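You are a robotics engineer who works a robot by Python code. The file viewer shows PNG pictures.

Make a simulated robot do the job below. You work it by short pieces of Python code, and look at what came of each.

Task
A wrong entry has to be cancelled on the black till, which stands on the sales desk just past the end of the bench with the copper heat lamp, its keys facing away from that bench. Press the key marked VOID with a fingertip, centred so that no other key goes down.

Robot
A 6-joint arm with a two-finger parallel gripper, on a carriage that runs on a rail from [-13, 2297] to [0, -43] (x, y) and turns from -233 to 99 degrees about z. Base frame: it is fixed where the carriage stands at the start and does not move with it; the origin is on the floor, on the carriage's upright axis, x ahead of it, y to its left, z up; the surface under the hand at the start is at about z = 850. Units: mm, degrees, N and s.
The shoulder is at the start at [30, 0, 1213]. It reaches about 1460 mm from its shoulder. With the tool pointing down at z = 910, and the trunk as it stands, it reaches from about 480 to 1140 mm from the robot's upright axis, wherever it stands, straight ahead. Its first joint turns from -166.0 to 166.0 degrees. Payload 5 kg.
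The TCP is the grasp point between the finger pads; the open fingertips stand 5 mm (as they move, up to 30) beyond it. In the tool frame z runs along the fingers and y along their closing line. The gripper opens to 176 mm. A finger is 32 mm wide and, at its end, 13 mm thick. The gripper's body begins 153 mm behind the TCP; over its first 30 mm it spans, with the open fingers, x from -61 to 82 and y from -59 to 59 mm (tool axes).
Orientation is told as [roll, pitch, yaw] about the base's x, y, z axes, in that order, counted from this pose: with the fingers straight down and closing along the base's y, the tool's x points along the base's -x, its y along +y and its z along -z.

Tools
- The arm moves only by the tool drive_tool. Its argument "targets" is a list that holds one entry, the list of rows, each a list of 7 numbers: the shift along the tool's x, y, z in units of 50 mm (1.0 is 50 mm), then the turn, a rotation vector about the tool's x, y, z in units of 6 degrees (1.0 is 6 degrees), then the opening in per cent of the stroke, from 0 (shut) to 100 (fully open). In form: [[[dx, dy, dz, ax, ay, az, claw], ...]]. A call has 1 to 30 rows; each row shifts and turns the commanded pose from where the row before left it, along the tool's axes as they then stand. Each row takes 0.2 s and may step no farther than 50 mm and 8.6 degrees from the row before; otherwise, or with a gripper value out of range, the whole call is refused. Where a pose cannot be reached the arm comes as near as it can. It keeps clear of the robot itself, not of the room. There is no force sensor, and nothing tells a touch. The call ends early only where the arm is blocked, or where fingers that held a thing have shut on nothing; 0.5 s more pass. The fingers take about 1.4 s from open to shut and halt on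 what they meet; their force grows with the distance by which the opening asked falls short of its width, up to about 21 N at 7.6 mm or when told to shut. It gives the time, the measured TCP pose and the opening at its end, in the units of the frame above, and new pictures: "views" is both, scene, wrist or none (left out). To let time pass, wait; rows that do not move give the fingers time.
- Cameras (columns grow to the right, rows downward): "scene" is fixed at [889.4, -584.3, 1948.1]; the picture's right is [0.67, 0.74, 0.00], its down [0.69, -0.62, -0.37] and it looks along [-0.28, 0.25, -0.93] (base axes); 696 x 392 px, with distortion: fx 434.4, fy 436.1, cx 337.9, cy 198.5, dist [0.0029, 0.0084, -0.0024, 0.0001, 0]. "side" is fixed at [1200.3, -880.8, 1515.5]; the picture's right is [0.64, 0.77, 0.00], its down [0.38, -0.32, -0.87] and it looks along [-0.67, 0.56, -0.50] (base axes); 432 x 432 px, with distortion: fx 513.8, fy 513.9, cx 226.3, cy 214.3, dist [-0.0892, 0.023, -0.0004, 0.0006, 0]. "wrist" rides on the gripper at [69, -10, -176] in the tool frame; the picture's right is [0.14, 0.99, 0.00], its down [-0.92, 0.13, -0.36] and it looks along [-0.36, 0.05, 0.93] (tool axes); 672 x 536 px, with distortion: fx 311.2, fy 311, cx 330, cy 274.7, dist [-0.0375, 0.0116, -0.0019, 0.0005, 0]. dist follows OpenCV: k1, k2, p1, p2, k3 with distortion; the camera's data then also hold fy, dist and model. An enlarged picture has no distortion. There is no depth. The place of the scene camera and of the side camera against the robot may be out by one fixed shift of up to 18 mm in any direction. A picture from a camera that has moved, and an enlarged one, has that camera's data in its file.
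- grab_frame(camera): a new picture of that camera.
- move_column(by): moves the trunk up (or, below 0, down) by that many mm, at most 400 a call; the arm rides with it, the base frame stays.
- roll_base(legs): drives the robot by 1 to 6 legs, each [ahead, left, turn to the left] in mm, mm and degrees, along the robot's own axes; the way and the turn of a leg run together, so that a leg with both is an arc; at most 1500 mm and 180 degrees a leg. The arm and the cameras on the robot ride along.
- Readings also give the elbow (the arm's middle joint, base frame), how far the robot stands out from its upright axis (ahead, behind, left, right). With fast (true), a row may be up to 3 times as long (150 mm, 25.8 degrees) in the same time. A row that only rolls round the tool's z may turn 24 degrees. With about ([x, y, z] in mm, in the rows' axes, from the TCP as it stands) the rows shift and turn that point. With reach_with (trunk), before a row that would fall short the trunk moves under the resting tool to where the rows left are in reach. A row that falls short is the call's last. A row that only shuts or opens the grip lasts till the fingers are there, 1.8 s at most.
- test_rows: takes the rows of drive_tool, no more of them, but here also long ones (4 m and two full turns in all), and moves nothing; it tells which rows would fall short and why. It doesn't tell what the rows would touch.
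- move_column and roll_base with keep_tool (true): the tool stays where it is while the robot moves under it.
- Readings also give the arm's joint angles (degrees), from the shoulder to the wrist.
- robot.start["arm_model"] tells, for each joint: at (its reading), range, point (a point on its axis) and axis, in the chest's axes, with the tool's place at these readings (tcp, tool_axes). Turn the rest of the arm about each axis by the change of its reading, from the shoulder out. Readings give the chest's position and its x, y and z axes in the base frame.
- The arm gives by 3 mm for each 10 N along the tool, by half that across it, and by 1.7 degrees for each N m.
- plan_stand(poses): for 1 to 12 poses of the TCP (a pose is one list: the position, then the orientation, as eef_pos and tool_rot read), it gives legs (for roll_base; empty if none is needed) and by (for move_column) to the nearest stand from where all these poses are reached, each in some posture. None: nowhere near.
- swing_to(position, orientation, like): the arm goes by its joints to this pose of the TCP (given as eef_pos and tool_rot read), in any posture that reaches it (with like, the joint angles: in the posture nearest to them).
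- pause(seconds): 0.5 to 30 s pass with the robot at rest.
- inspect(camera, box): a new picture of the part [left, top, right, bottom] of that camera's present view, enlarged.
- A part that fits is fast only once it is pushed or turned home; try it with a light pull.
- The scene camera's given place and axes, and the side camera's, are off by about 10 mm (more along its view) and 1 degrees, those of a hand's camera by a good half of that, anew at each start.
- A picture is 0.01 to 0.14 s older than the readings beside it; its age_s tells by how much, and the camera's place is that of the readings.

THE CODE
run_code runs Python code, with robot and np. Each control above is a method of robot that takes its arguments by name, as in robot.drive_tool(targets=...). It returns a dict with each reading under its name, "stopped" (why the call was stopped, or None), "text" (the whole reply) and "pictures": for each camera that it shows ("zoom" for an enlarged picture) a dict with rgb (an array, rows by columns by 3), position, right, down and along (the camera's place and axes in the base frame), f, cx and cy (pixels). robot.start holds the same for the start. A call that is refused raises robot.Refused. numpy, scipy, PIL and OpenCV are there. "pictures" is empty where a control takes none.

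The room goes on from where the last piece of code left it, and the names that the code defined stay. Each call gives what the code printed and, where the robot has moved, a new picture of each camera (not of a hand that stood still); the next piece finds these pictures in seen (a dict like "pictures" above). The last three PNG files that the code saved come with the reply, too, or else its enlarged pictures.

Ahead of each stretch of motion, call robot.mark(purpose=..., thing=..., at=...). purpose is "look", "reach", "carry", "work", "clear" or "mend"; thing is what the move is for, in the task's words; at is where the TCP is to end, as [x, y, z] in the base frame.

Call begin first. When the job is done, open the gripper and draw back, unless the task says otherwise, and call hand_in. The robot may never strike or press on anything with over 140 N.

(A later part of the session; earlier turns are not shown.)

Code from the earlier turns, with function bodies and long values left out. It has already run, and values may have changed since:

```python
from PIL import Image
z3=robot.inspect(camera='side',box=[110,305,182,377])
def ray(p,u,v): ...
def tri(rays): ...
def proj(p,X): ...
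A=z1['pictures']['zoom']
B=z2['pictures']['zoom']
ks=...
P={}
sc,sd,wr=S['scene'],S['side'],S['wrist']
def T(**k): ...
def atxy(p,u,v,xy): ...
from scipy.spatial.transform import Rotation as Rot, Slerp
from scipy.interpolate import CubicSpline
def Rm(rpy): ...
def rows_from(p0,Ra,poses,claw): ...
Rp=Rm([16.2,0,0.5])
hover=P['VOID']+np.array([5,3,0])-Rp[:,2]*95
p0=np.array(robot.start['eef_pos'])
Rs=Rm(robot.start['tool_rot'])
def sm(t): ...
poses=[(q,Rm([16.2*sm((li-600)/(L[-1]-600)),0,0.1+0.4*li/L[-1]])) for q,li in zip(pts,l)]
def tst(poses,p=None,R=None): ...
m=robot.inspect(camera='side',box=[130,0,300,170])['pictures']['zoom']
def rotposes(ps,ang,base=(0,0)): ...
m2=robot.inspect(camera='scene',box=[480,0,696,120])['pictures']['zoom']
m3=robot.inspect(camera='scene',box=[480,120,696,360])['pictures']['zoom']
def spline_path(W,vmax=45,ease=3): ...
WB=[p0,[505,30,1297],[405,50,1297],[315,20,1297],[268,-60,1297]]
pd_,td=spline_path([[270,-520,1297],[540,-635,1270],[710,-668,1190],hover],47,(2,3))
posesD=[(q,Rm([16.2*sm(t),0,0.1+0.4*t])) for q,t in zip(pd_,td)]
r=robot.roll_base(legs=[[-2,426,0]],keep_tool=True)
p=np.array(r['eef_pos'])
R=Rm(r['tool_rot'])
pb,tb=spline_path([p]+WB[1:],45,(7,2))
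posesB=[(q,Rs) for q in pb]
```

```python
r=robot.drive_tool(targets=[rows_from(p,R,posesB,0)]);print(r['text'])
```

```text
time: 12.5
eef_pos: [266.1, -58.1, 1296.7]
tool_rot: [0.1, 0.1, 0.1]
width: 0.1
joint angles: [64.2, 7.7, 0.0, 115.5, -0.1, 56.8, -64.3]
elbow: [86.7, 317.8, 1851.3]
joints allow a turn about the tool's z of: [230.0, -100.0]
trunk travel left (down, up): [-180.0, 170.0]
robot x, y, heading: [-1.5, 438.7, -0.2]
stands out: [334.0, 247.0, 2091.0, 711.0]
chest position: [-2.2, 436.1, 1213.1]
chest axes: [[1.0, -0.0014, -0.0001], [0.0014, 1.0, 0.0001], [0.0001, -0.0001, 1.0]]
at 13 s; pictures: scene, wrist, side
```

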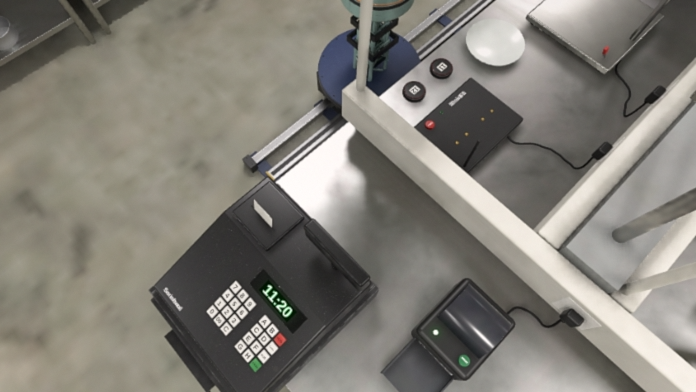

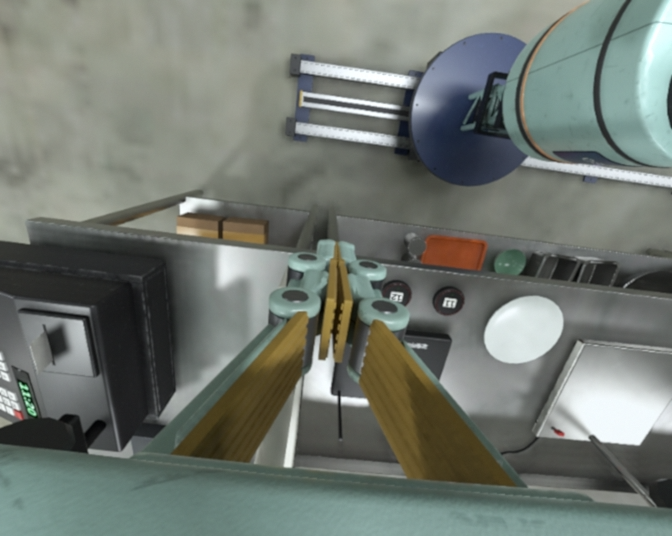

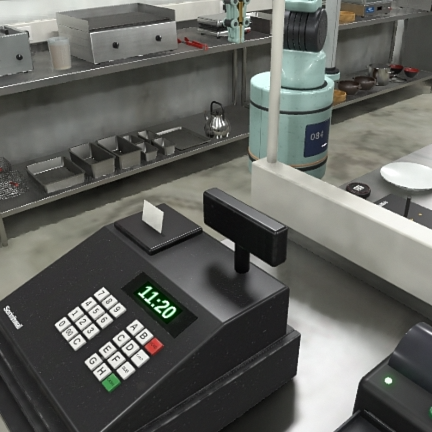

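```python
robot.mark(purpose='reach',thing='VOID key on the black till',at=[float(x) for x in hover])
r=robot.roll_base(legs=[[3,-460,0]]);print(r['text'])
p=np.array(r['eef_pos']);R=Rm(r['tool_rot'])
hover=P['VOID']+np.array([5,3,0])-Rp[:,2]*75
pd_,td=spline_path([p,[540,-630,1265],[710,-663,1178],hover],45,(2,4))
posesD=[(q,Rm([16.2*sm(t),0,r['tool_rot'][2]*(1-t)+0.5*t])) for q,t in zip(pd_,td)]
print(hover,tst(posesD+[(hover+Rp[:,2]*60,Rp)],p,R))
zf=robot.inspect(camera='wrist',box=[285,215,395,305])['pictures']['zoom'];Image.fromarray(zf['rgb']).save('a.png')
```

```text
time: 15.6
eef_pos: [275.2, -508.8, 1296.8]
tool_rot: [0.0, 0.1, 0.9]
width: 0.1
joint angles: [64.1, 7.7, 0.0, 115.6, -0.2, 56.8, -64.1]
elbow: [88.2, -136.8, 1849.3]
trunk travel left (down, up): [-180.0, 170.0]
robot x, y, heading: [-3.1, -18.3, 0.7]
stands out: [334.0, 247.0, 2547.0, 563.0]
chest position: [-0.5, -18.9, 1213.5]
chest axes: [[0.9999, 0.0144, 0.0001], [-0.0144, 0.9999, 0.0001], [-0.0001, -0.0001, 1.0]]
[ 765.87 -650.2  1102.58] every row is in reach
at 16 s; pictures: scene, wrist, side, a.png
```

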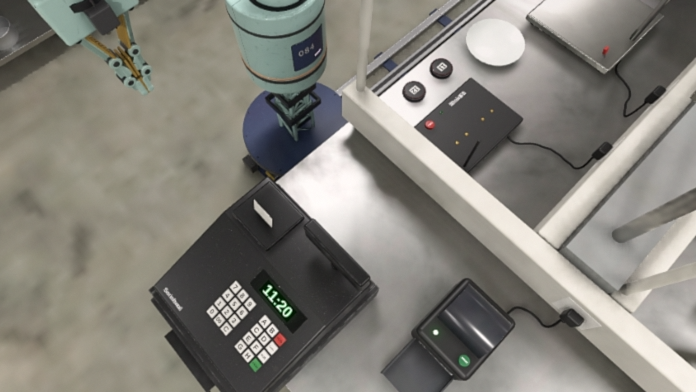

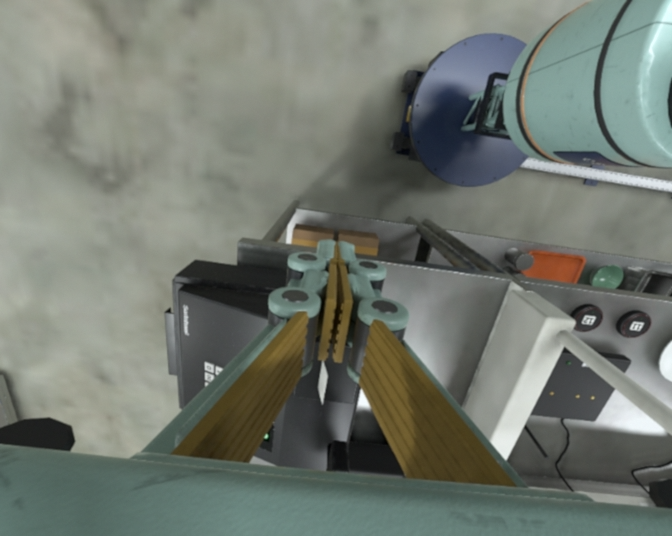

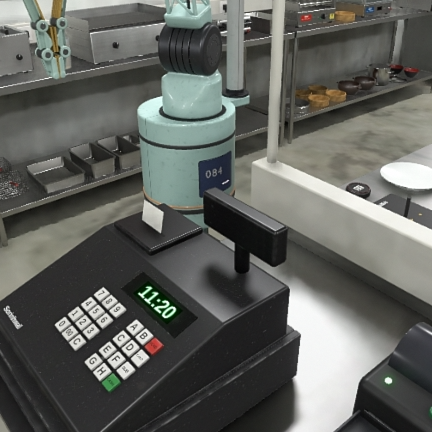

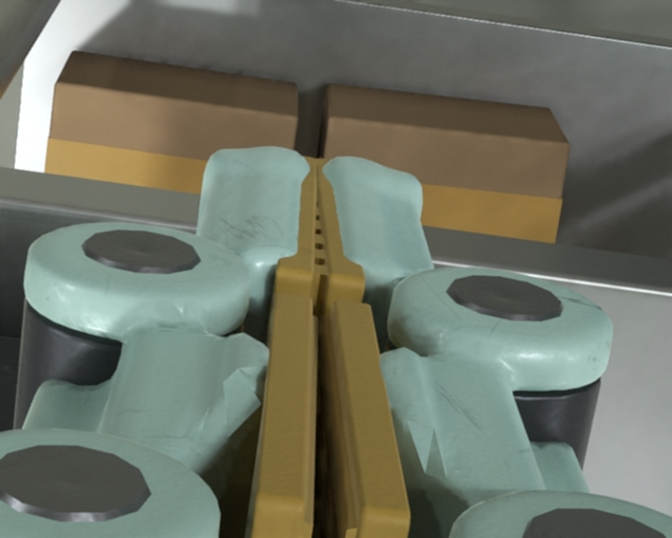

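```python
o,d=ray(zf,317,157);ot=R.T@(o-p);dt=R.T@d;print('tip in tool',ot+dt*(16-ot[0])/dt[0])
print('tip tri',R.T@(tri([ray(seen['scene'],146,92),ray(seen['side'],58,77)])[0]-p))
r=robot.drive_tool(targets=[rows_from(p,R,posesD,0)]);print(r['text'])
p=np.array(r['eef_pos']);R=Rm(r['tool_rot'])
hw=robot.inspect(camera='wrist',box=[220,60,420,290])['pictures']['zoom'];Image.fromarray(hw['rgb']).save('a.png')
hs=robot.inspect(camera='side',box=[100,280,195,375])['pictures']['zoom'];Image.fromarray(hs['rgb']).resize((864,864),Image.LANCZOS).save('b.png')
hc=robot.inspect(camera='scene',box=[220,300,340,380])['pictures']['zoom'];Image.fromarray(hc['rgb']).save('c.png')
```

```text
tip in tool [16.   -0.65 21.62]
tip tri [-16.24 -14.5   24.82]
time: 19.3
eef_pos: [765.9, -653.0, 1102.9]
tool_rot: [16.1, 0.4, 0.7]
width: 0.1
joint angles: [45.3, 57.9, 0.0, 49.5, 11.1, 84.6, -47.2]
elbow: [440.4, -419.6, 1523.1]
joints allow a turn about the tool's z of: [220.0, -120.0]
trunk travel left (down, up): [-180.0, 170.0]
robot x, y, heading: [-3.1, -18.8, 0.7]
stands out: [820.0, 247.0, 2547.0, 805.0]
chest position: [-0.3, -19.3, 1213.5]
chest axes: [[0.9999, 0.0144, 0.0], [-0.0144, 0.9999, 0.0], [0.0, 0.0, 1.0]]
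at 19 s; pictures: scene, wrist, side, a.png, b.png, c.png
```

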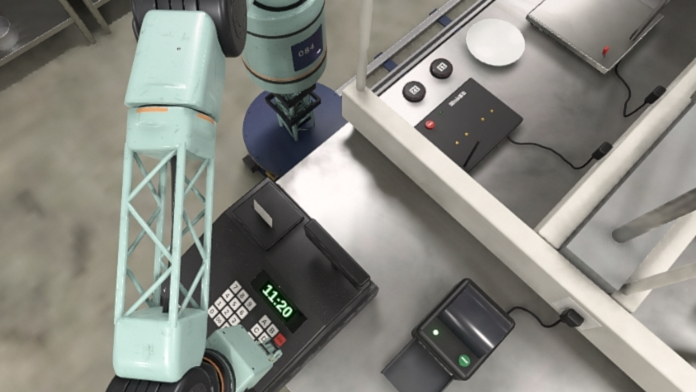

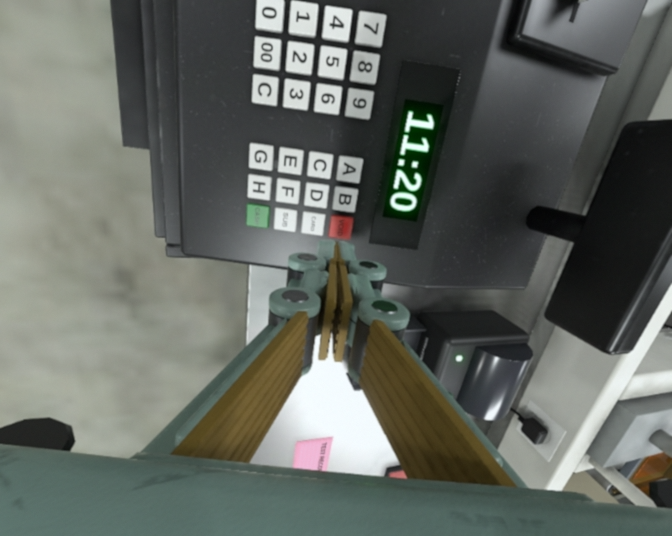

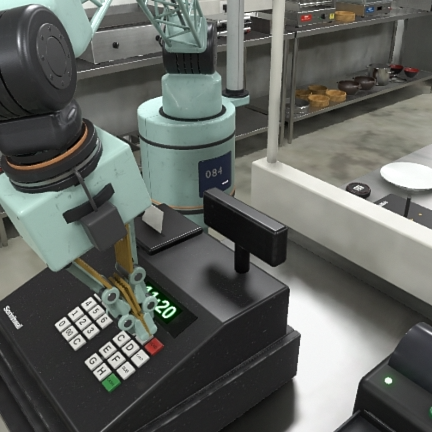

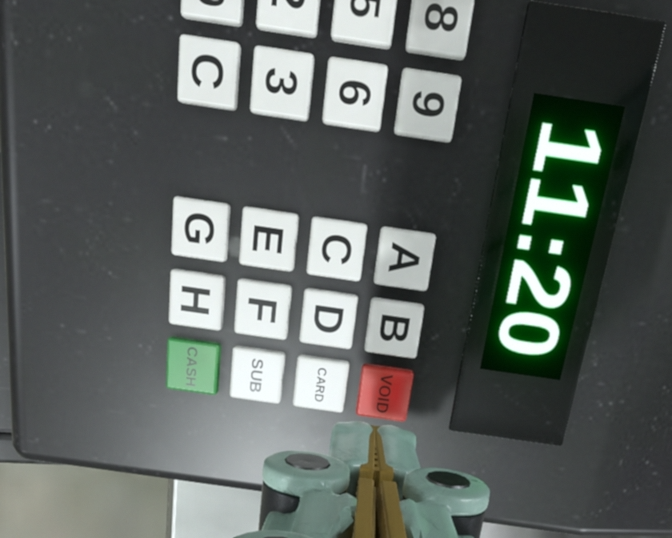

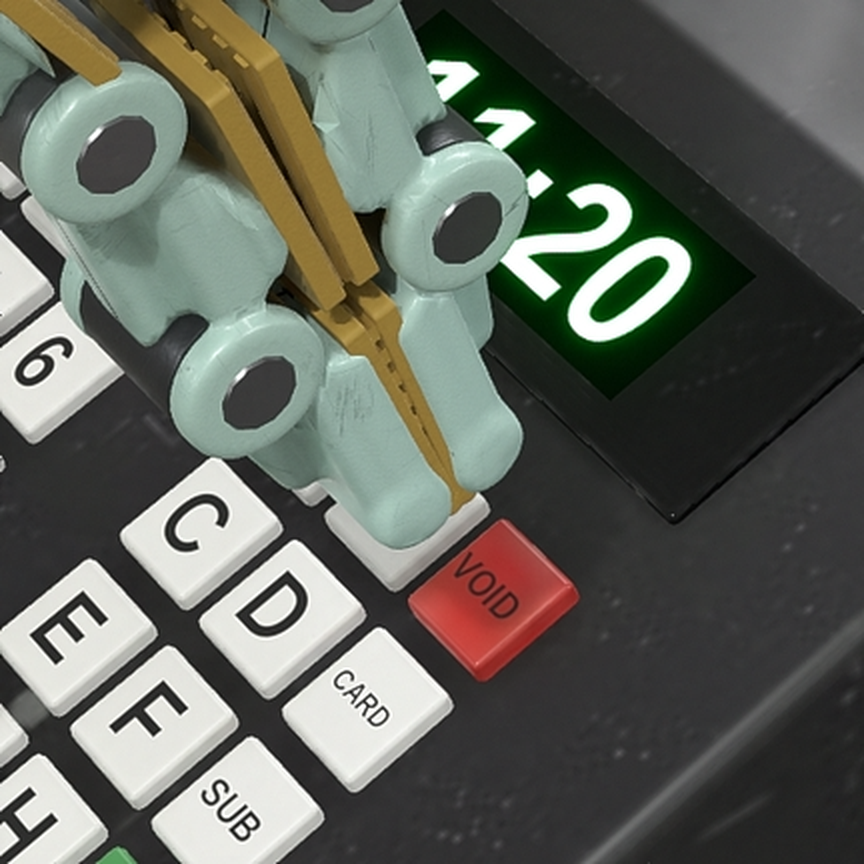

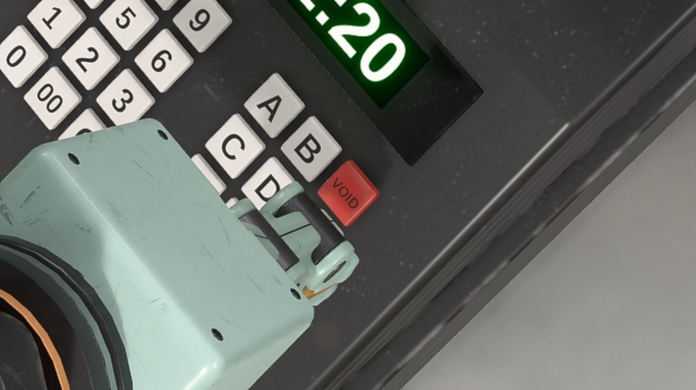

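```python
from scipy.optimize import least_squares
from scipy import ndimage as ndi
G={}
for j,rw in enumerate([['7','8','9',None,'A','B','VOID'],['4','5','6',None,'C','D','CARD'],['1','2','3',None,'E','F','SUB'],['0','00','Cl',None,'G','H','CASH']]):
    for i,k in enumerate(rw):
        if k:G[k]=np.array([(i-6)*24.,-j*24.,0])
def fitgrid(pic,obs):
    def f(x):
        Rk=Rot.from_rotvec(x[:3]).as_matrix()
        return np.concatenate([proj(pic,Rk@G[k]+x[3:])-np.array(v) for k,v in obs.items()])
    s=least_squares(f,np.r_[0.28,0,0,P['VOID']]);return Rot.from_rotvec(s.x[:3]).as_matrix(),s.x[3:],np.sqrt(np.mean(s.fun**2))
ow={'Cl':(208,74),'3':(281,84.5),'6':(354,95.5),'9':(428,107),'G':(200,229),'E':(268,239),'C':(336,249),'A':(404.5,259),'H':(196,299.5),'F':(262.5,309),'D':(328.5,318.5),'B':(394.5,328),'CASH':(193,365.5),'SUB':(257,375),'CARD':(321,384),'VOID':(385,393)}
Rw,tw,e=fitgrid(hw,ow);print('wrist',tw,Rot.from_matrix(Rw).as_euler('xyz',degrees=True),e,'key in tool',R.T@(tw-p))
Rsd,tsd,e=fitgrid(B,{k:v[1] for k,v in ks.items()});print('side',tsd,Rot.from_matrix(Rsd).as_euler('xyz',degrees=True),e)
Rsc,tsc,e=fitgrid(A,{k:v[0] for k,v in ks.items()});print('scene',tsc,Rot.from_matrix(Rsc).as_euler('xyz',degrees=True),e)
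def kray(pic,Rk,tk,u,v):
    o,d=ray(pic,u,v);return Rk.T@(o-tk),Rk.T@d
# fingertip corners in key frame, from wrist fit
for c in [(16,0,22),(-16,0,22),(16,13,22),(16,-13,22)]:
    kf=Rw.T@(p+R@np.array(c)-tw);print(c,kf,'side px',proj(hs,Rsd@kf+tsd)*2+.5,'wrist px',proj(hw,Rw@kf+tw),'scene px',proj(hc,Rsc@kf+tsc))
for uv in [(409,597),(503,519),(578,592),(483,670)]:
    o,d=kray(hs,Rsd,tsd,uv[0]/2-.25,uv[1]/2-.25);print('corner',o-d*o[2]/d[2])
print('bezel',tri([kray(hs,Rsd,tsd,674/2,518/2),kray(hw,Rw,tw,451,430),kray(hc,Rsc,tsc,412,165)]))
print('hinge +y, +x face',tri([kray(hs,Rsd,tsd,467/2,226/2),kray(hc,Rsc,tsc,333,273)]))
o,d=kray(hs,Rsd,tsd,463/2,507/2)
for z in [40,45,50,55,60]: print(o+d*(z-o[2])/d[2])
```

```text
wrist [ 753.76 -620.33 1018.92] [17.56 -0.32  0.76] 0.4718686266101517 key in tool [11.15  8.22 89.86]
side [ 750.11 -631.56 1022.01] [17.19  0.33  0.74] 0.6374390319598396
scene [ 763.75 -628.57 1031.68] [17.5   0.26  0.75] 0.4147974684398662
(16, 0, 22) [-4.09 -6.46 68.1 ] side px [289.27 330.54] wrist px [366.07 424.67] scene px [266.22 223.63]
(-16, 0, 22) [27.91 -6.61 67.73] side px [413.89 454.37] wrist px [350.94 527.36] scene px [320.01 288.91]
(16, 13, 22) [-4.03  6.53 67.77] side px [363.78 272.99] wrist px [411.28 430.8 ] scene px [290.16 199.74]
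(16, -13, 22) [ -4.14 -19.46  68.44] side px [213.52 389.03] wrist px [320.57 418.49] scene px [242.28 247.5 ]
corner [-9.47 -9.51  0.  ]
corner [-9.26  8.44  0.  ]
corner [10.77  8.42  0.  ]
corner [10.25 -9.3   0.  ]
bezel (array([10.81, 27.34, -2.1 ]), [np.float64(0.7975342815949935), np.float64(0.4141954188658709), np.float64(0.554522918034978)])
hinge +y, +x face (array([30.89, 13.6 , 99.48]), [np.float64(0.1996371180031542), np.float64(0.1996371180031391)])
[17.49 -1.91 40.  ]
[21.68 -2.84 45.  ]
[25.87 -3.78 50.  ]
[30.05 -4.71 55.  ]
[34.24 -5.64 60.  ]
at 19 s; pictures: none, as the robot has not moved
```

```python
def tipfit(rw_,rs_,w=32.5):
    (o1,d1),(o2,d2)=rw_,rs_
    return tri([(o1+np.array([w/2,0,0]),d1),(o2-np.array([w/2,0,0]),d2)])
tip,e=tipfit(kray(hw,Rw,tw,376,426.5),kray(hs,Rsd,tsd,463/2-.25,509/2-.25));print(tip,e)
dk=np.array([6.5,1.5,0])-tip;dk[2]=-42;dk[:2]*=0.98;print(dk)
assert np.all(np.abs(dk[:2])<12)
Rk=Rot.from_euler('xyz',[17.4,0.1,0.75],degrees=True).as_matrix()
goal=p+Rk@dk
ps=[]
for t in np.arange(1,7)/6:
    u=sm(t);ul=sm(t*1.3)
    ps.append((p+Rk@(dk*np.array([ul,ul,u])),Rm(np.array(r['tool_rot'])*(1-u)+u*np.array([17.4,0.1,0.75]))))
robot.mark(purpose='reach',thing='VOID key on the black till',at=[float(x) for x in goal])
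r=robot.drive_tool(targets=[rows_from(p,R,ps,0)]);print(r['text'])
p_h,R_h=p,R
p=np.array(r['eef_pos']);R=Rm(r['tool_rot'])
nw=robot.inspect(camera='wrist',box=[230,130,410,290])['pictures']['zoom'];Image.fromarray(nw['rgb']).save('a.png')
ns=robot.inspect(camera='side',box=[100,280,195,375])['pictures']['zoom'];Image.fromarray(ns['rgb']).resize((864,864),Image.LANCZOS).save('b.png')
nc=robot.inspect(camera='scene',box=[220,300,340,380])['pictures']['zoom'];Image.fromarray(nc['rgb']).save('c.png')
```

```text
[15.13 -4.17 56.32] [np.float64(0.9728612611295065), np.float64(0.9728612611295285)]
[ -8.46   5.56 -42.  ]
time: 21.0
eef_pos: [758.0, -634.8, 1064.9]
tool_rot: [17.2, -0.1, 0.6]
width: 0.1
joint angles: [45.2, 57.2, 0.0, 56.0, 12.4, 79.3, -48.6]
elbow: [438.8, -418.3, 1527.7]
joints allow a turn about the tool's z of: [220.0, -120.0]
trunk travel left (down, up): [-180.0, 170.0]
robot x, y, heading: [-3.1, -18.8, 0.7]
stands out: [811.0, 247.0, 2547.0, 794.0]
chest position: [-0.4, -19.2, 1213.5]
chest axes: [[0.9999, 0.0145, 0.0001], [-0.0145, 0.9999, 0.0], [-0.0001, 0.0, 1.0]]
at 21 s; pictures: scene, wrist, side, a.png, b.png, c.png
```

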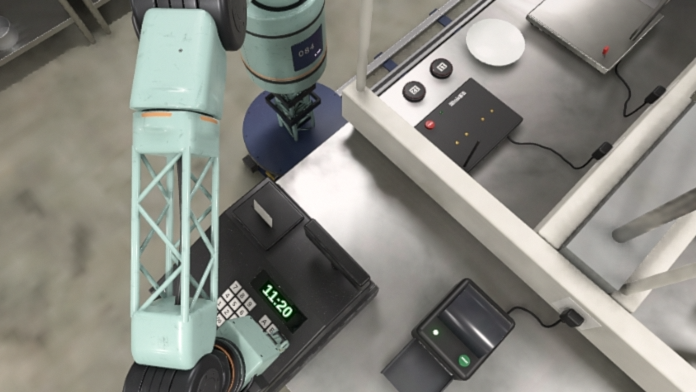

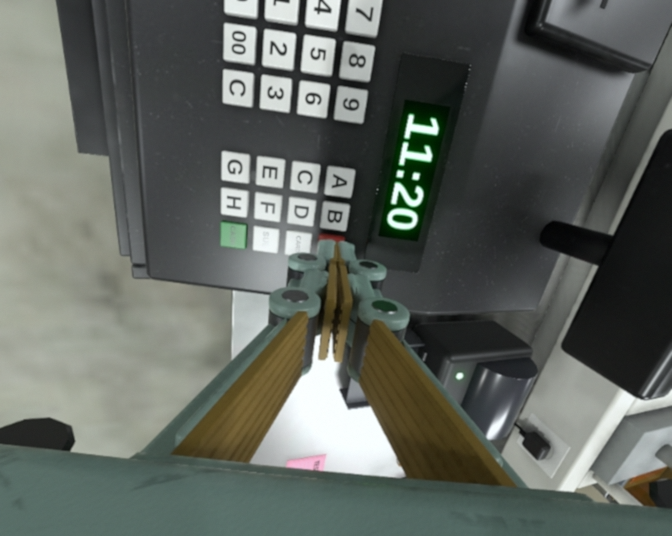

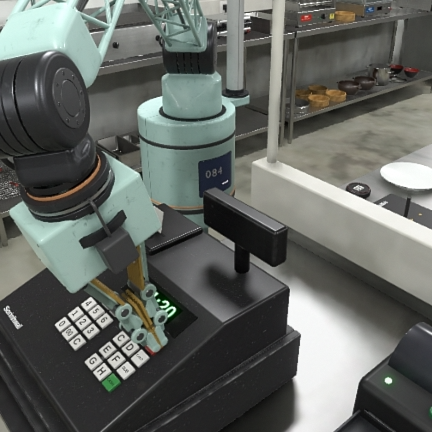

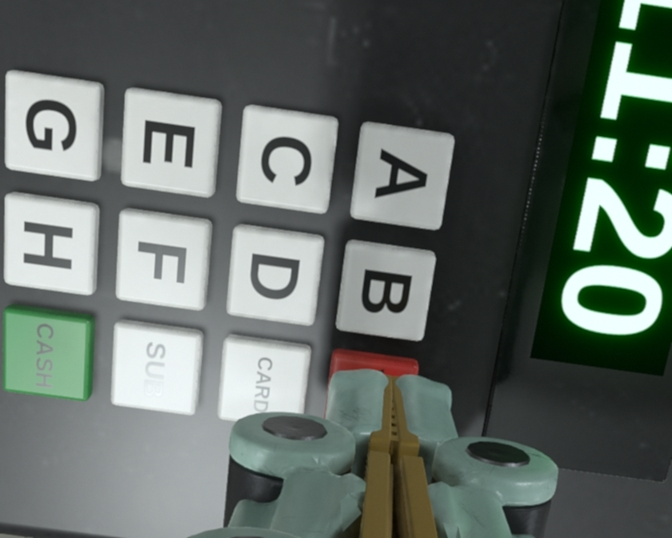

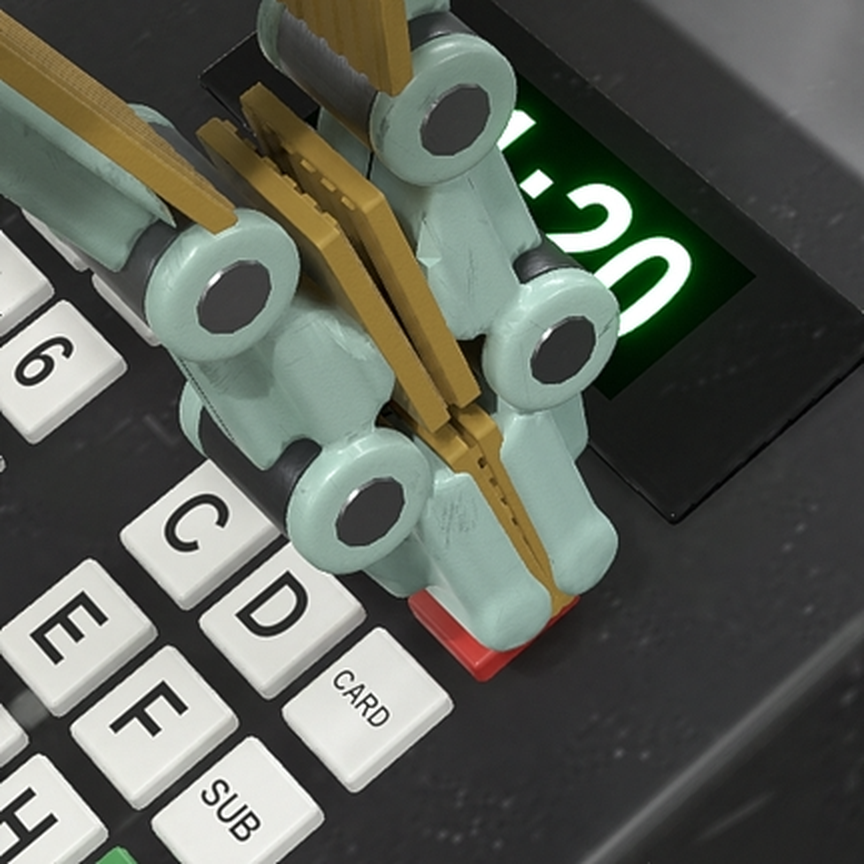

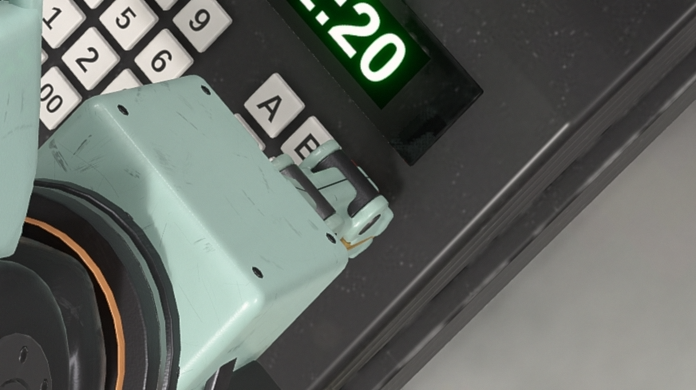

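```python
ow2={'G':(53,125),'E':(170.5,142.5),'C':(287,159.5),'A':(402.5,176),'H':(50.5,243),'F':(163,259.5),'D':(275,275),'B':(386,291),'CASH':(47,354),'SUB':(155,368.5)}
Rw2,tw2,e=fitgrid(nw,ow2);print('wrist',tw2,Rot.from_matrix(Rw2).as_euler('xyz',degrees=True),e,'key in tool',R.T@(tw2-p))
print('cam move in key units',Rw2.T@(nw['position']-tw2)-Rw.T@(hw['position']-tw), 'true',Rk.T@(nw['position']-hw['position']))
for w in [30,32.5]:
    print(w,tipfit(kray(nw,Rw2,tw2,393,375.5),kray(ns,Rsd,tsd,562/2-.25,612/2-.25),w))
print('hinge +y, +x face',tri([kray(ns,Rsd,tsd,562/2,349/2),kray(nc,Rsc,tsc,369,226)]))
for nme,uv in [('B corner',(336,330)),('B corner',(424,341)),('VOID corner',(332,350)),('VOID corner',(418,361)),('CARD corner',(311,346)),('finger -y',(329,378)),('finger +y',(452,392)),('finger edge',(358,369))]:
    o,d=kray(nw,Rw2,tw2,*uv);z=14 if 'fing' in nme else 0;print(nme,o+d*(z-o[2])/d[2])
# key side height
o,d=kray(hs,Rsd,tsd,483/2,682/2);print(o+d*(10.7-o[0])/d[0])
```

```text
wrist [ 754.26 -621.38 1019.37] [17.93 -0.55  0.48] 0.32500832964928866 key in tool [ 3.68 -0.6  47.46]
cam move in key units [ -9.11   4.29 -43.18] true [ -9.53   2.31 -42.87]
30 (array([ 6.04,  3.08, 11.87]), [np.float64(0.5830211045121592), np.float64(0.583021104512167)])
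32.5 (array([ 6.66,  2.81, 14.23]), [np.float64(0.7460372452788745), np.float64(0.7460372452788842)])
hinge +y, +x face (array([23.09, 19.82, 58.75]), [np.float64(0.352668359538409), np.float64(0.35266835953837106)])
B corner [-14.15  -9.55   0.  ]
B corner [-14.43   9.8    0.  ]
VOID corner [-9.62 -9.86  0.  ]
VOID corner [-9.83  9.19  0.  ]
CARD corner [ -9.86 -14.53   0.  ]
finger -y [-7.02 -9.51 14.  ]
finger +y [-7.65 16.24 14.  ]
finger edge [-9.77 -3.81 14.  ]
[ 10.7  -10.22  -1.76]
at 21 s; pictures: none, as the robot has not moved
```

```python
goal=p+R[:,2]*18.5
robot.mark(purpose='work',thing='VOID key on the black till',at=[float(x) for x in goal])
r=robot.drive_tool(targets=[[[0,0,d/50,0,0,0,0] for d in [3,5,4,3,2,1.5]]]);print(r['text'])
print(R.T@(np.array(r['eef_pos'])-p))
pw=robot.inspect(camera='wrist',box=[230,130,410,290])['pictures']['zoom'];Image.fromarray(pw['rgb']).save('a.png')
ps_=robot.inspect(camera='side',box=[100,280,195,375])['pictures']['zoom'];Image.fromarray(ps_['rgb']).resize((864,864),Image.LANCZOS).save('b.png')
pc=robot.inspect(camera='scene',box=[220,300,340,380])['pictures']['zoom'];Image.fromarray(pc['rgb']).save('c.png')
```

```text
time: 22.6
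eef_pos: [758.6, -629.8, 1049.9]
tool_rot: [17.7, -0.2, 0.7]
width: 0.1
joint angles: [45.1, 57.5, 0.0, 57.2, 12.7, 78.1, -49.0]
elbow: [442.1, -415.6, 1521.9]
joints allow a turn about the tool's z of: [220.0, -120.0]
trunk travel left (down, up): [-180.0, 170.0]
robot x, y, heading: [-3.1, -18.8, 0.7]
stands out: [811.0, 247.0, 2547.0, 792.0]
chest position: [-0.8, -19.1, 1213.5]
chest axes: [[0.9999, 0.0142, 0.0004], [-0.0142, 0.9999, -0.0001], [-0.0004, 0.0001, 1.0]]
[-0.63  0.33 15.81]
at 23 s; pictures: scene, wrist, side, a.png, b.png, c.png
```

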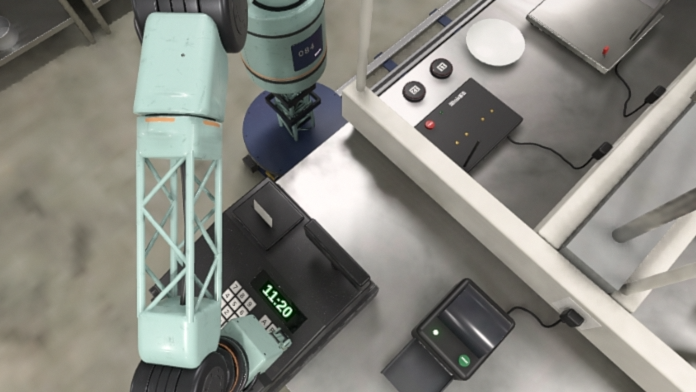

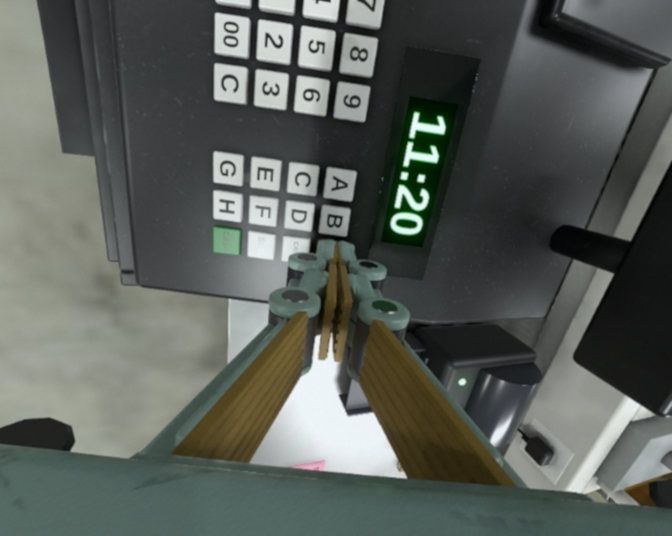

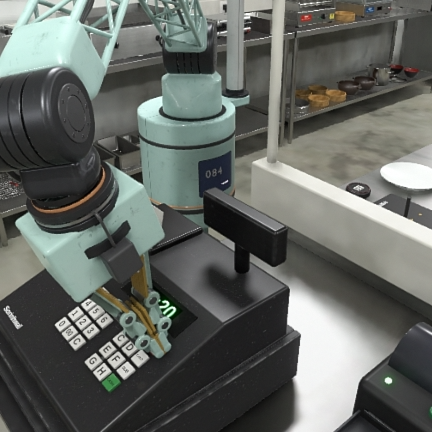

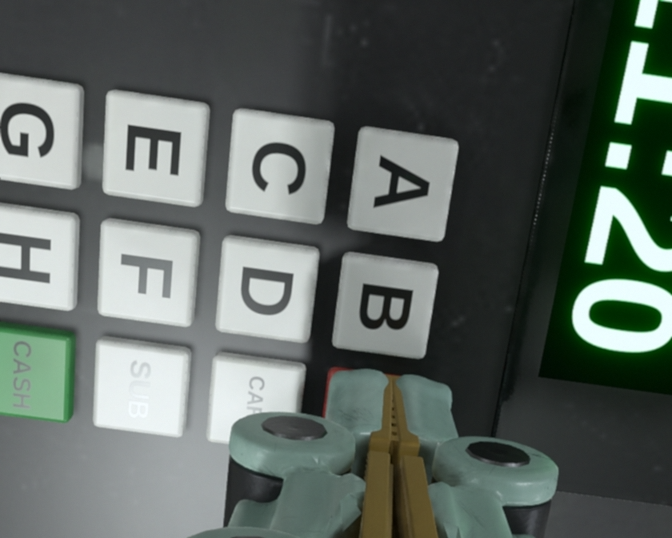

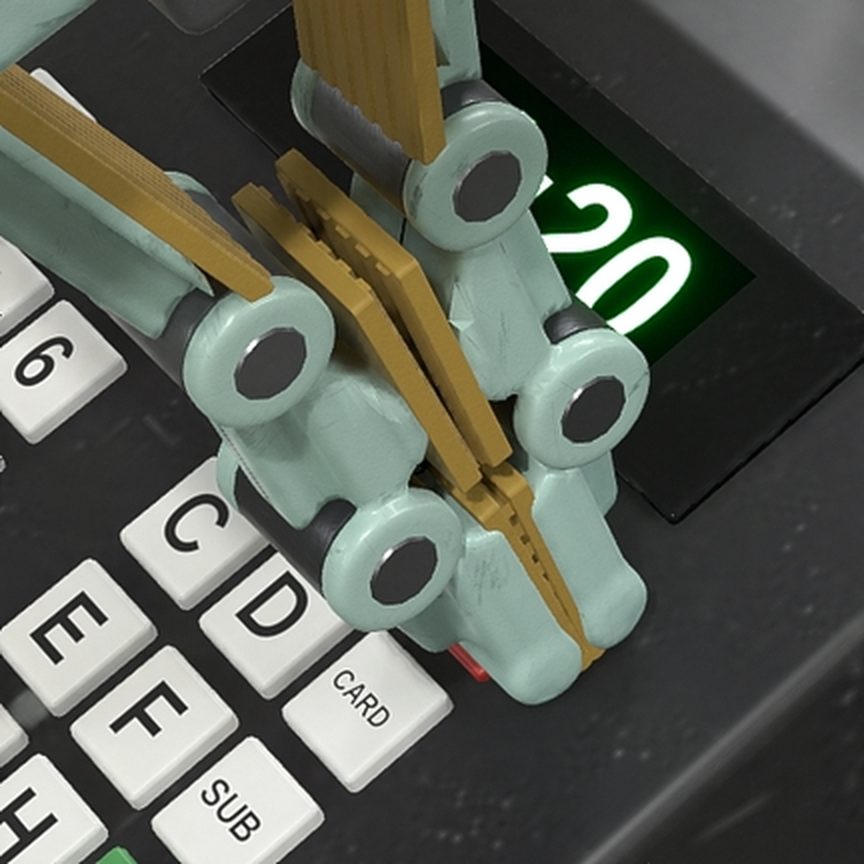

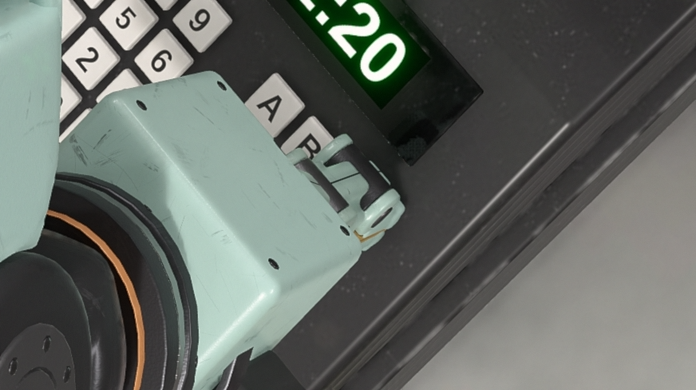

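```python
q3=robot.inspect(camera='side',box=[110,305,182,377])['pictures']['zoom']
def crop(pic,box,s): 
    im=Image.fromarray(pic['rgb']).crop(box);return np.array(im.resize((im.width*s,im.height*s),Image.BICUBIC))
Image.fromarray(np.hstack([crop(z3['pictures']['zoom'],(215,255,295,325),8),crop(q3,(215,255,295,325),8)])).save('a.png')
Image.fromarray(np.hstack([crop(nw,(290,310,400,430),6),crop(pw,(286,326,396,446),6)])).save('b.png')
ow3={'E':(155,148),'C':(279.5,166.5),'A':(402.5,184),'F':(147.5,273),'D':(267,289.5),'B':(385,305.5),'SUB':(141,387)}
Rw3,tw3,e=fitgrid(pw,ow3);print(e,Rw3.T@(pw['position']-tw3)-Rw2.T@(nw['position']-tw2))
for w in [30,32.5]:
    print(w,tipfit(kray(pw,Rw3,tw3,393,375.5),kray(ps_,Rsd,tsd,592/2-.25,665/2-.25),w))
print('hinge',tri([kray(ps_,Rsd,tsd,594/2,408/2),kray(pc,Rsc,tsc,384,218)]))
```

```text
0.1383852373422741 [ -5.15  -3.15 -14.71]
30 (array([ 5.9 ,  3.32, -2.44]), [np.float64(0.6146728447703939), np.float64(0.6146728447703902)])
32.5 (array([ 6.46,  3.04, -0.08]), [np.float64(0.7527971254968789), np.float64(0.7527971254968615)])
hinge (array([22.92, 20.53, 43.8 ]), [np.float64(0.789986227617226), np.float64(0.7899862276172588)])
at 23 s; pictures: a.png, b.png
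```

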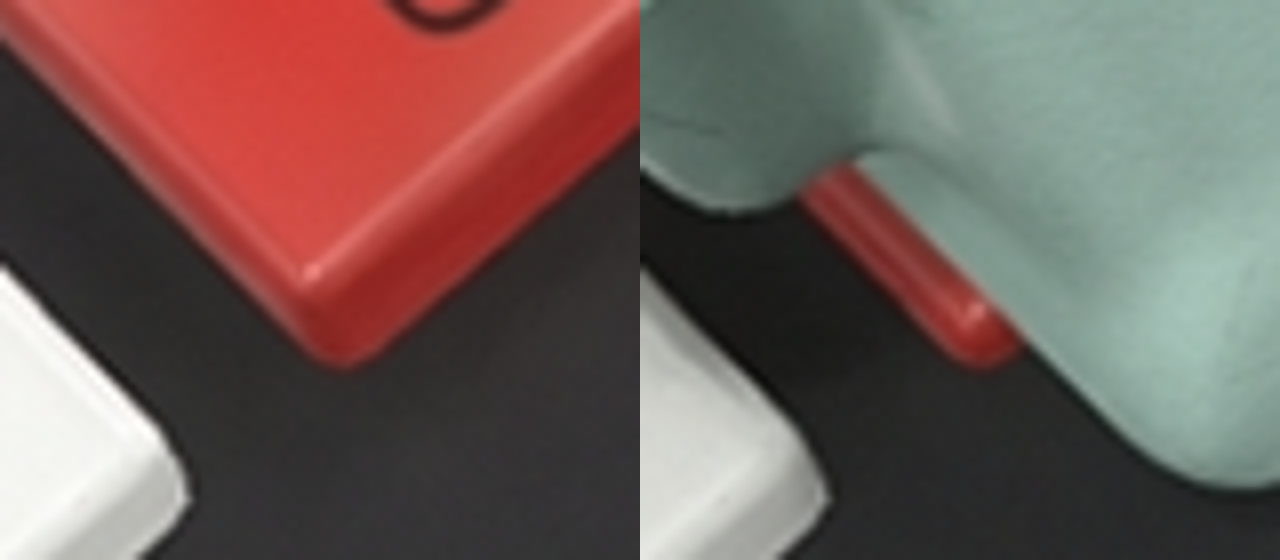

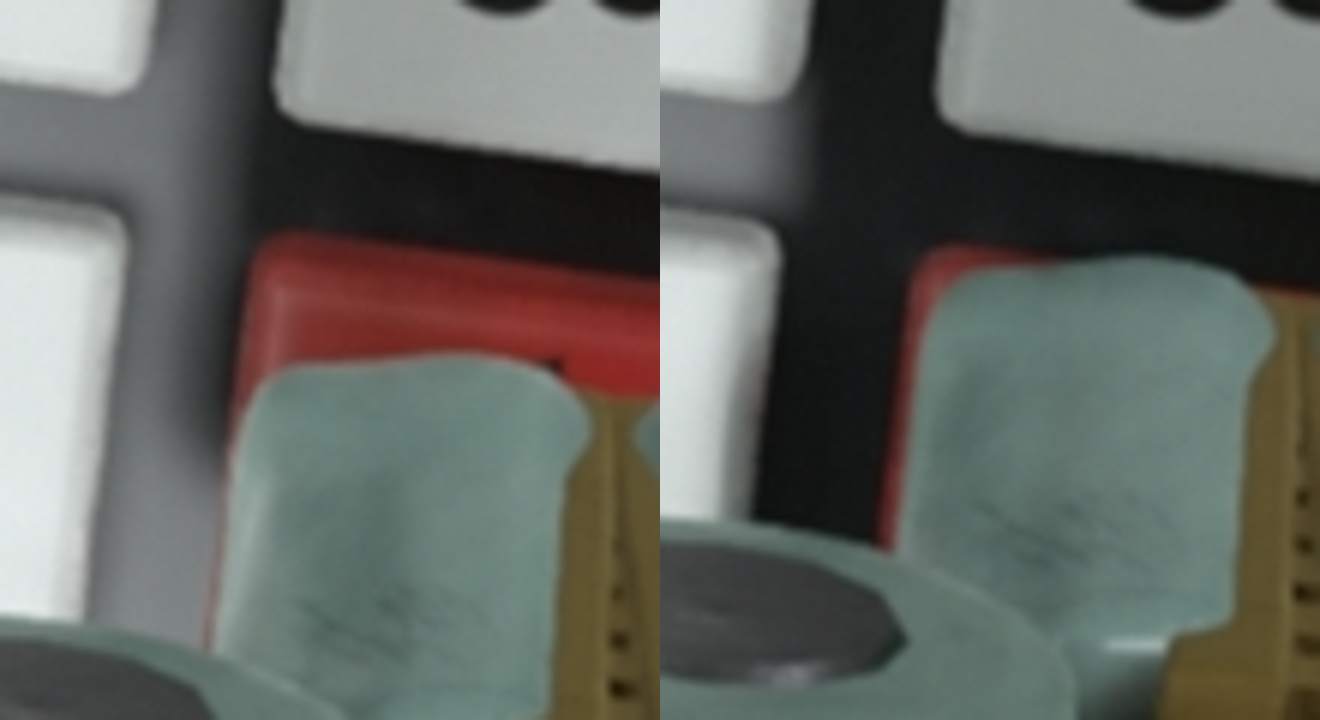

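```python
pprev=np.array(r['eef_pos'])
r=robot.drive_tool(targets=[[[0,0,1.5/50,0,0,0,0]]]);print(r['text'])
print(R.T@(np.array(r['eef_pos'])-pprev))
q4=robot.inspect(camera='side',box=[110,305,182,377])['pictures']['zoom']
Image.fromarray(np.hstack([crop(q3,(215,255,295,325),8),crop(q4,(215,255,295,325),8)])).save('a.png')
pw4=robot.inspect(camera='wrist',box=[230,130,410,290])['pictures']['zoom'];Image.fromarray(pw4['rgb']).save('b.png')
```

```text
time: 23.0
eef_pos: [758.5, -629.8, 1049.8]
tool_rot: [17.4, -0.3, 0.6]
width: 0.1
joint angles: [45.1, 57.4, 0.0, 57.5, 12.7, 77.8, -49.0]
elbow: [439.3, -416.9, 1523.9]
joints allow a turn about the tool's z of: [220.0, -120.0]
trunk travel left (down, up): [-180.0, 170.0]
robot x, y, heading: [-3.1, -18.8, 0.7]
stands out: [810.0, 247.0, 2547.0, 791.0]
chest position: [-0.8, -19.0, 1213.6]
chest axes: [[0.9999, 0.0145, 0.0004], [-0.0145, 0.9999, -0.0002], [-0.0004, 0.0002, 1.0]]
[ 0.1  -0.03  0.1 ]
at 23 s; pictures: scene, wrist, side, a.png, b.png
```

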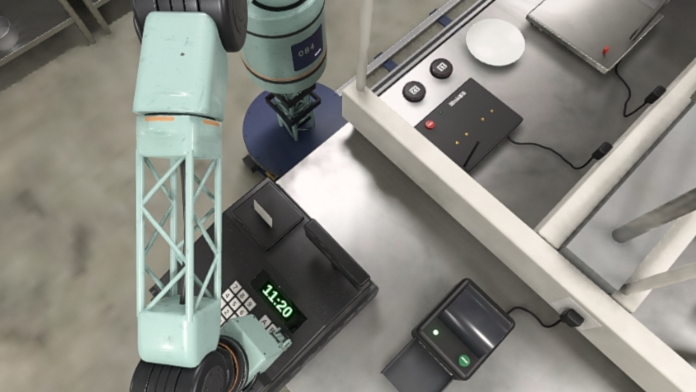

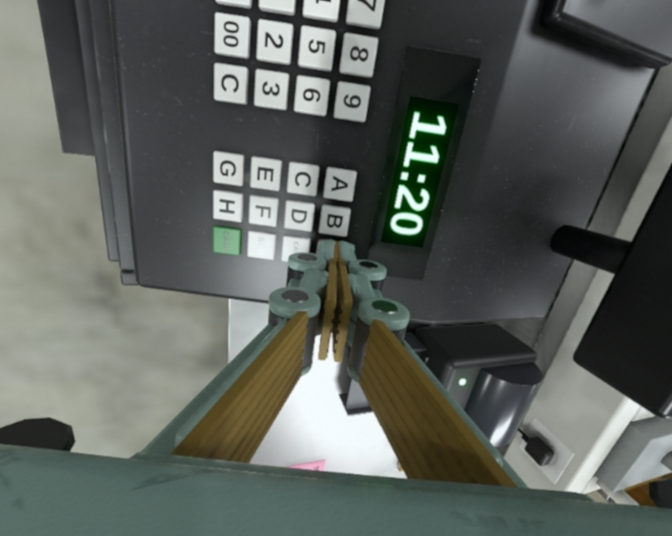

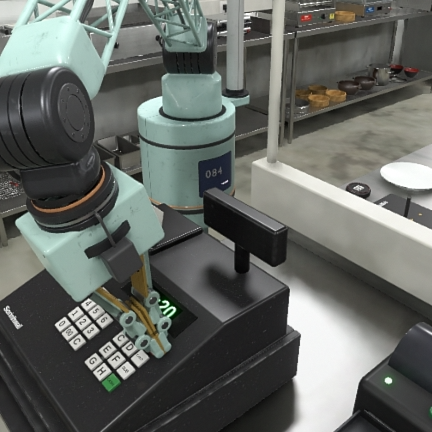

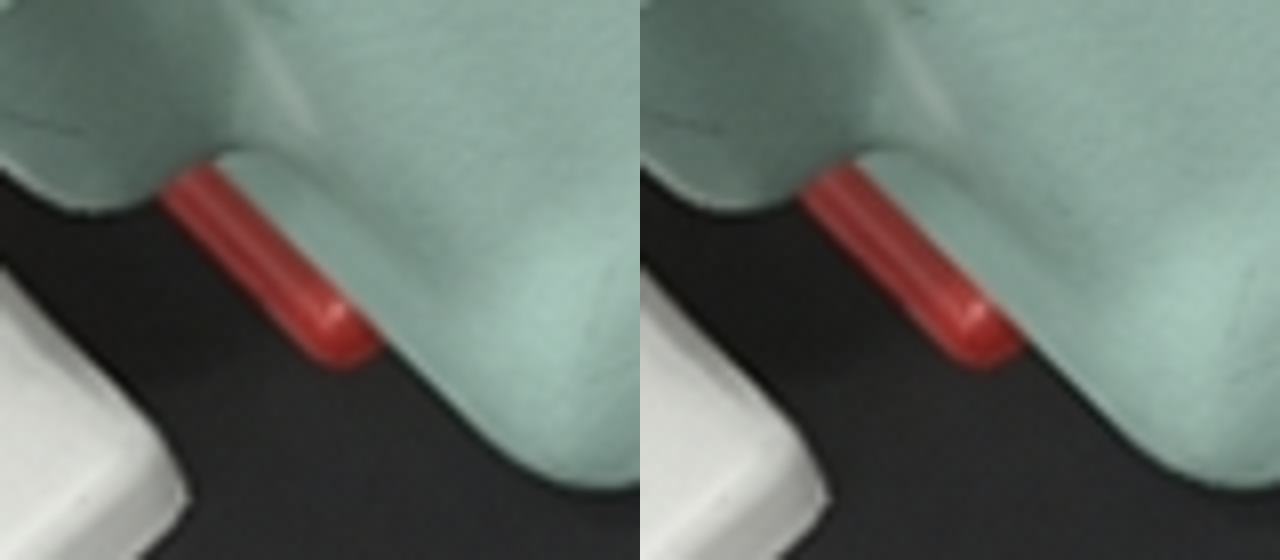

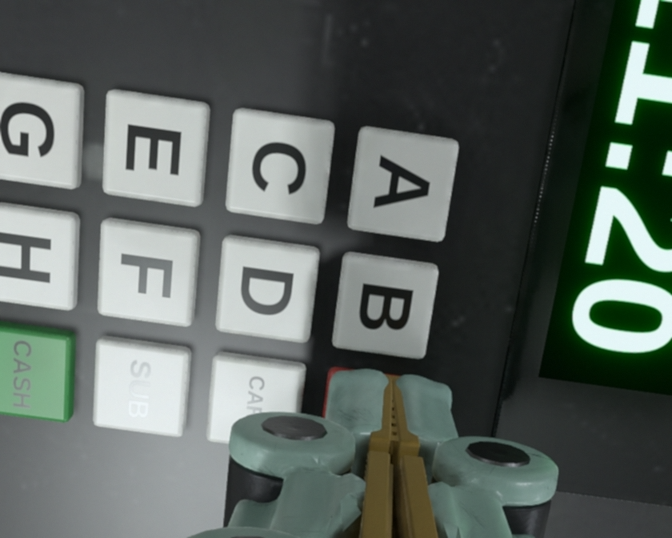

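```python
ds=[6,14,22,26,26,22,14,7,3];cl=[0,0]+[100]*7
rows=[[0,0,-d/50,0,0,0,c] for d,c in zip(ds,cl)]
t=robot.test_rows(targets=[rows])['text'];print(t)
assert 'every row' in t
robot.mark(purpose='clear',thing='VOID key on the black till',at=[float(x) for x in p+R[:,2]*(20-sum(ds))])
r=robot.drive_tool(targets=[rows]);print(r['text'])
q5=robot.inspect(camera='side',box=[110,305,182,377])['pictures']['zoom']
Image.fromarray(np.hstack([z3['pictures']['zoom']['rgb'],q5['rgb']])).save('a.png')
```

```text
every row is in reach
time: 25.3
eef_pos: [759.5, -670.9, 1178.5]
tool_rot: [17.5, 0.0, 0.5]
width: 175.6
joint angles: [46.7, 58.0, 0.0, 40.3, 12.1, 94.4, -46.8]
elbow: [430.5, -431.4, 1519.4]
joints allow a turn about the tool's z of: [220.0, -120.0]
trunk travel left (down, up): [-180.0, 170.0]
robot x, y, heading: [-3.1, -18.8, 0.7]
stands out: [809.0, 247.0, 2547.0, 827.0]
chest position: [-0.3, -19.2, 1213.5]
chest axes: [[0.9999, 0.0145, -0.0001], [-0.0145, 0.9999, 0.0], [0.0001, 0.0, 1.0]]
at 25 s; pictures: scene, wrist, side, a.png
```

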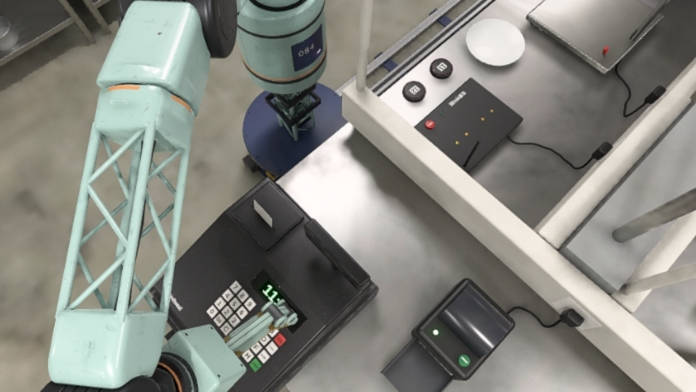

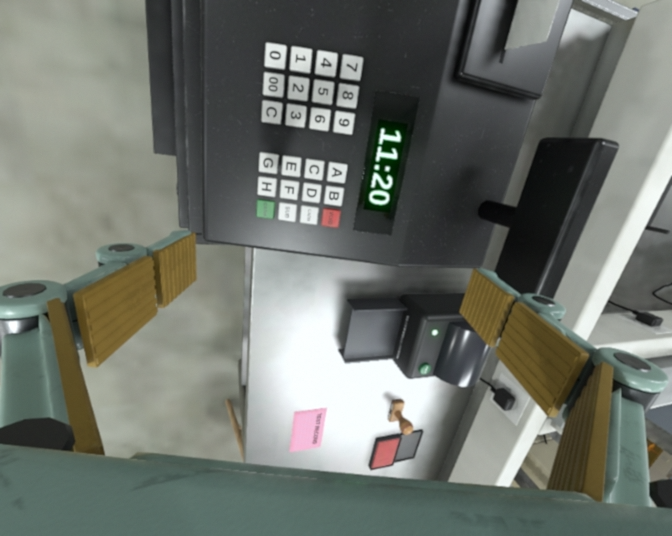

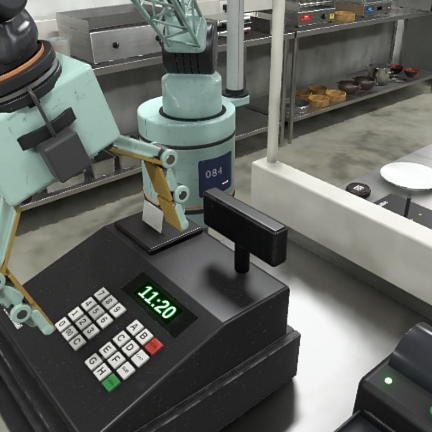

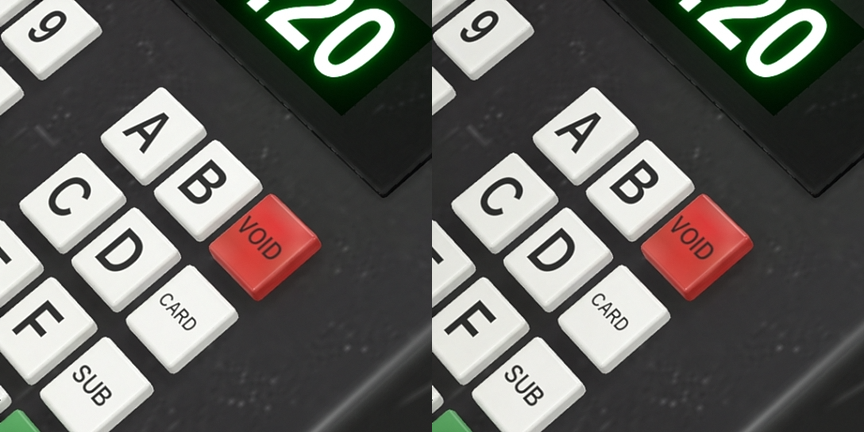

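Request:
hand_in()

```text
Handed in.
```

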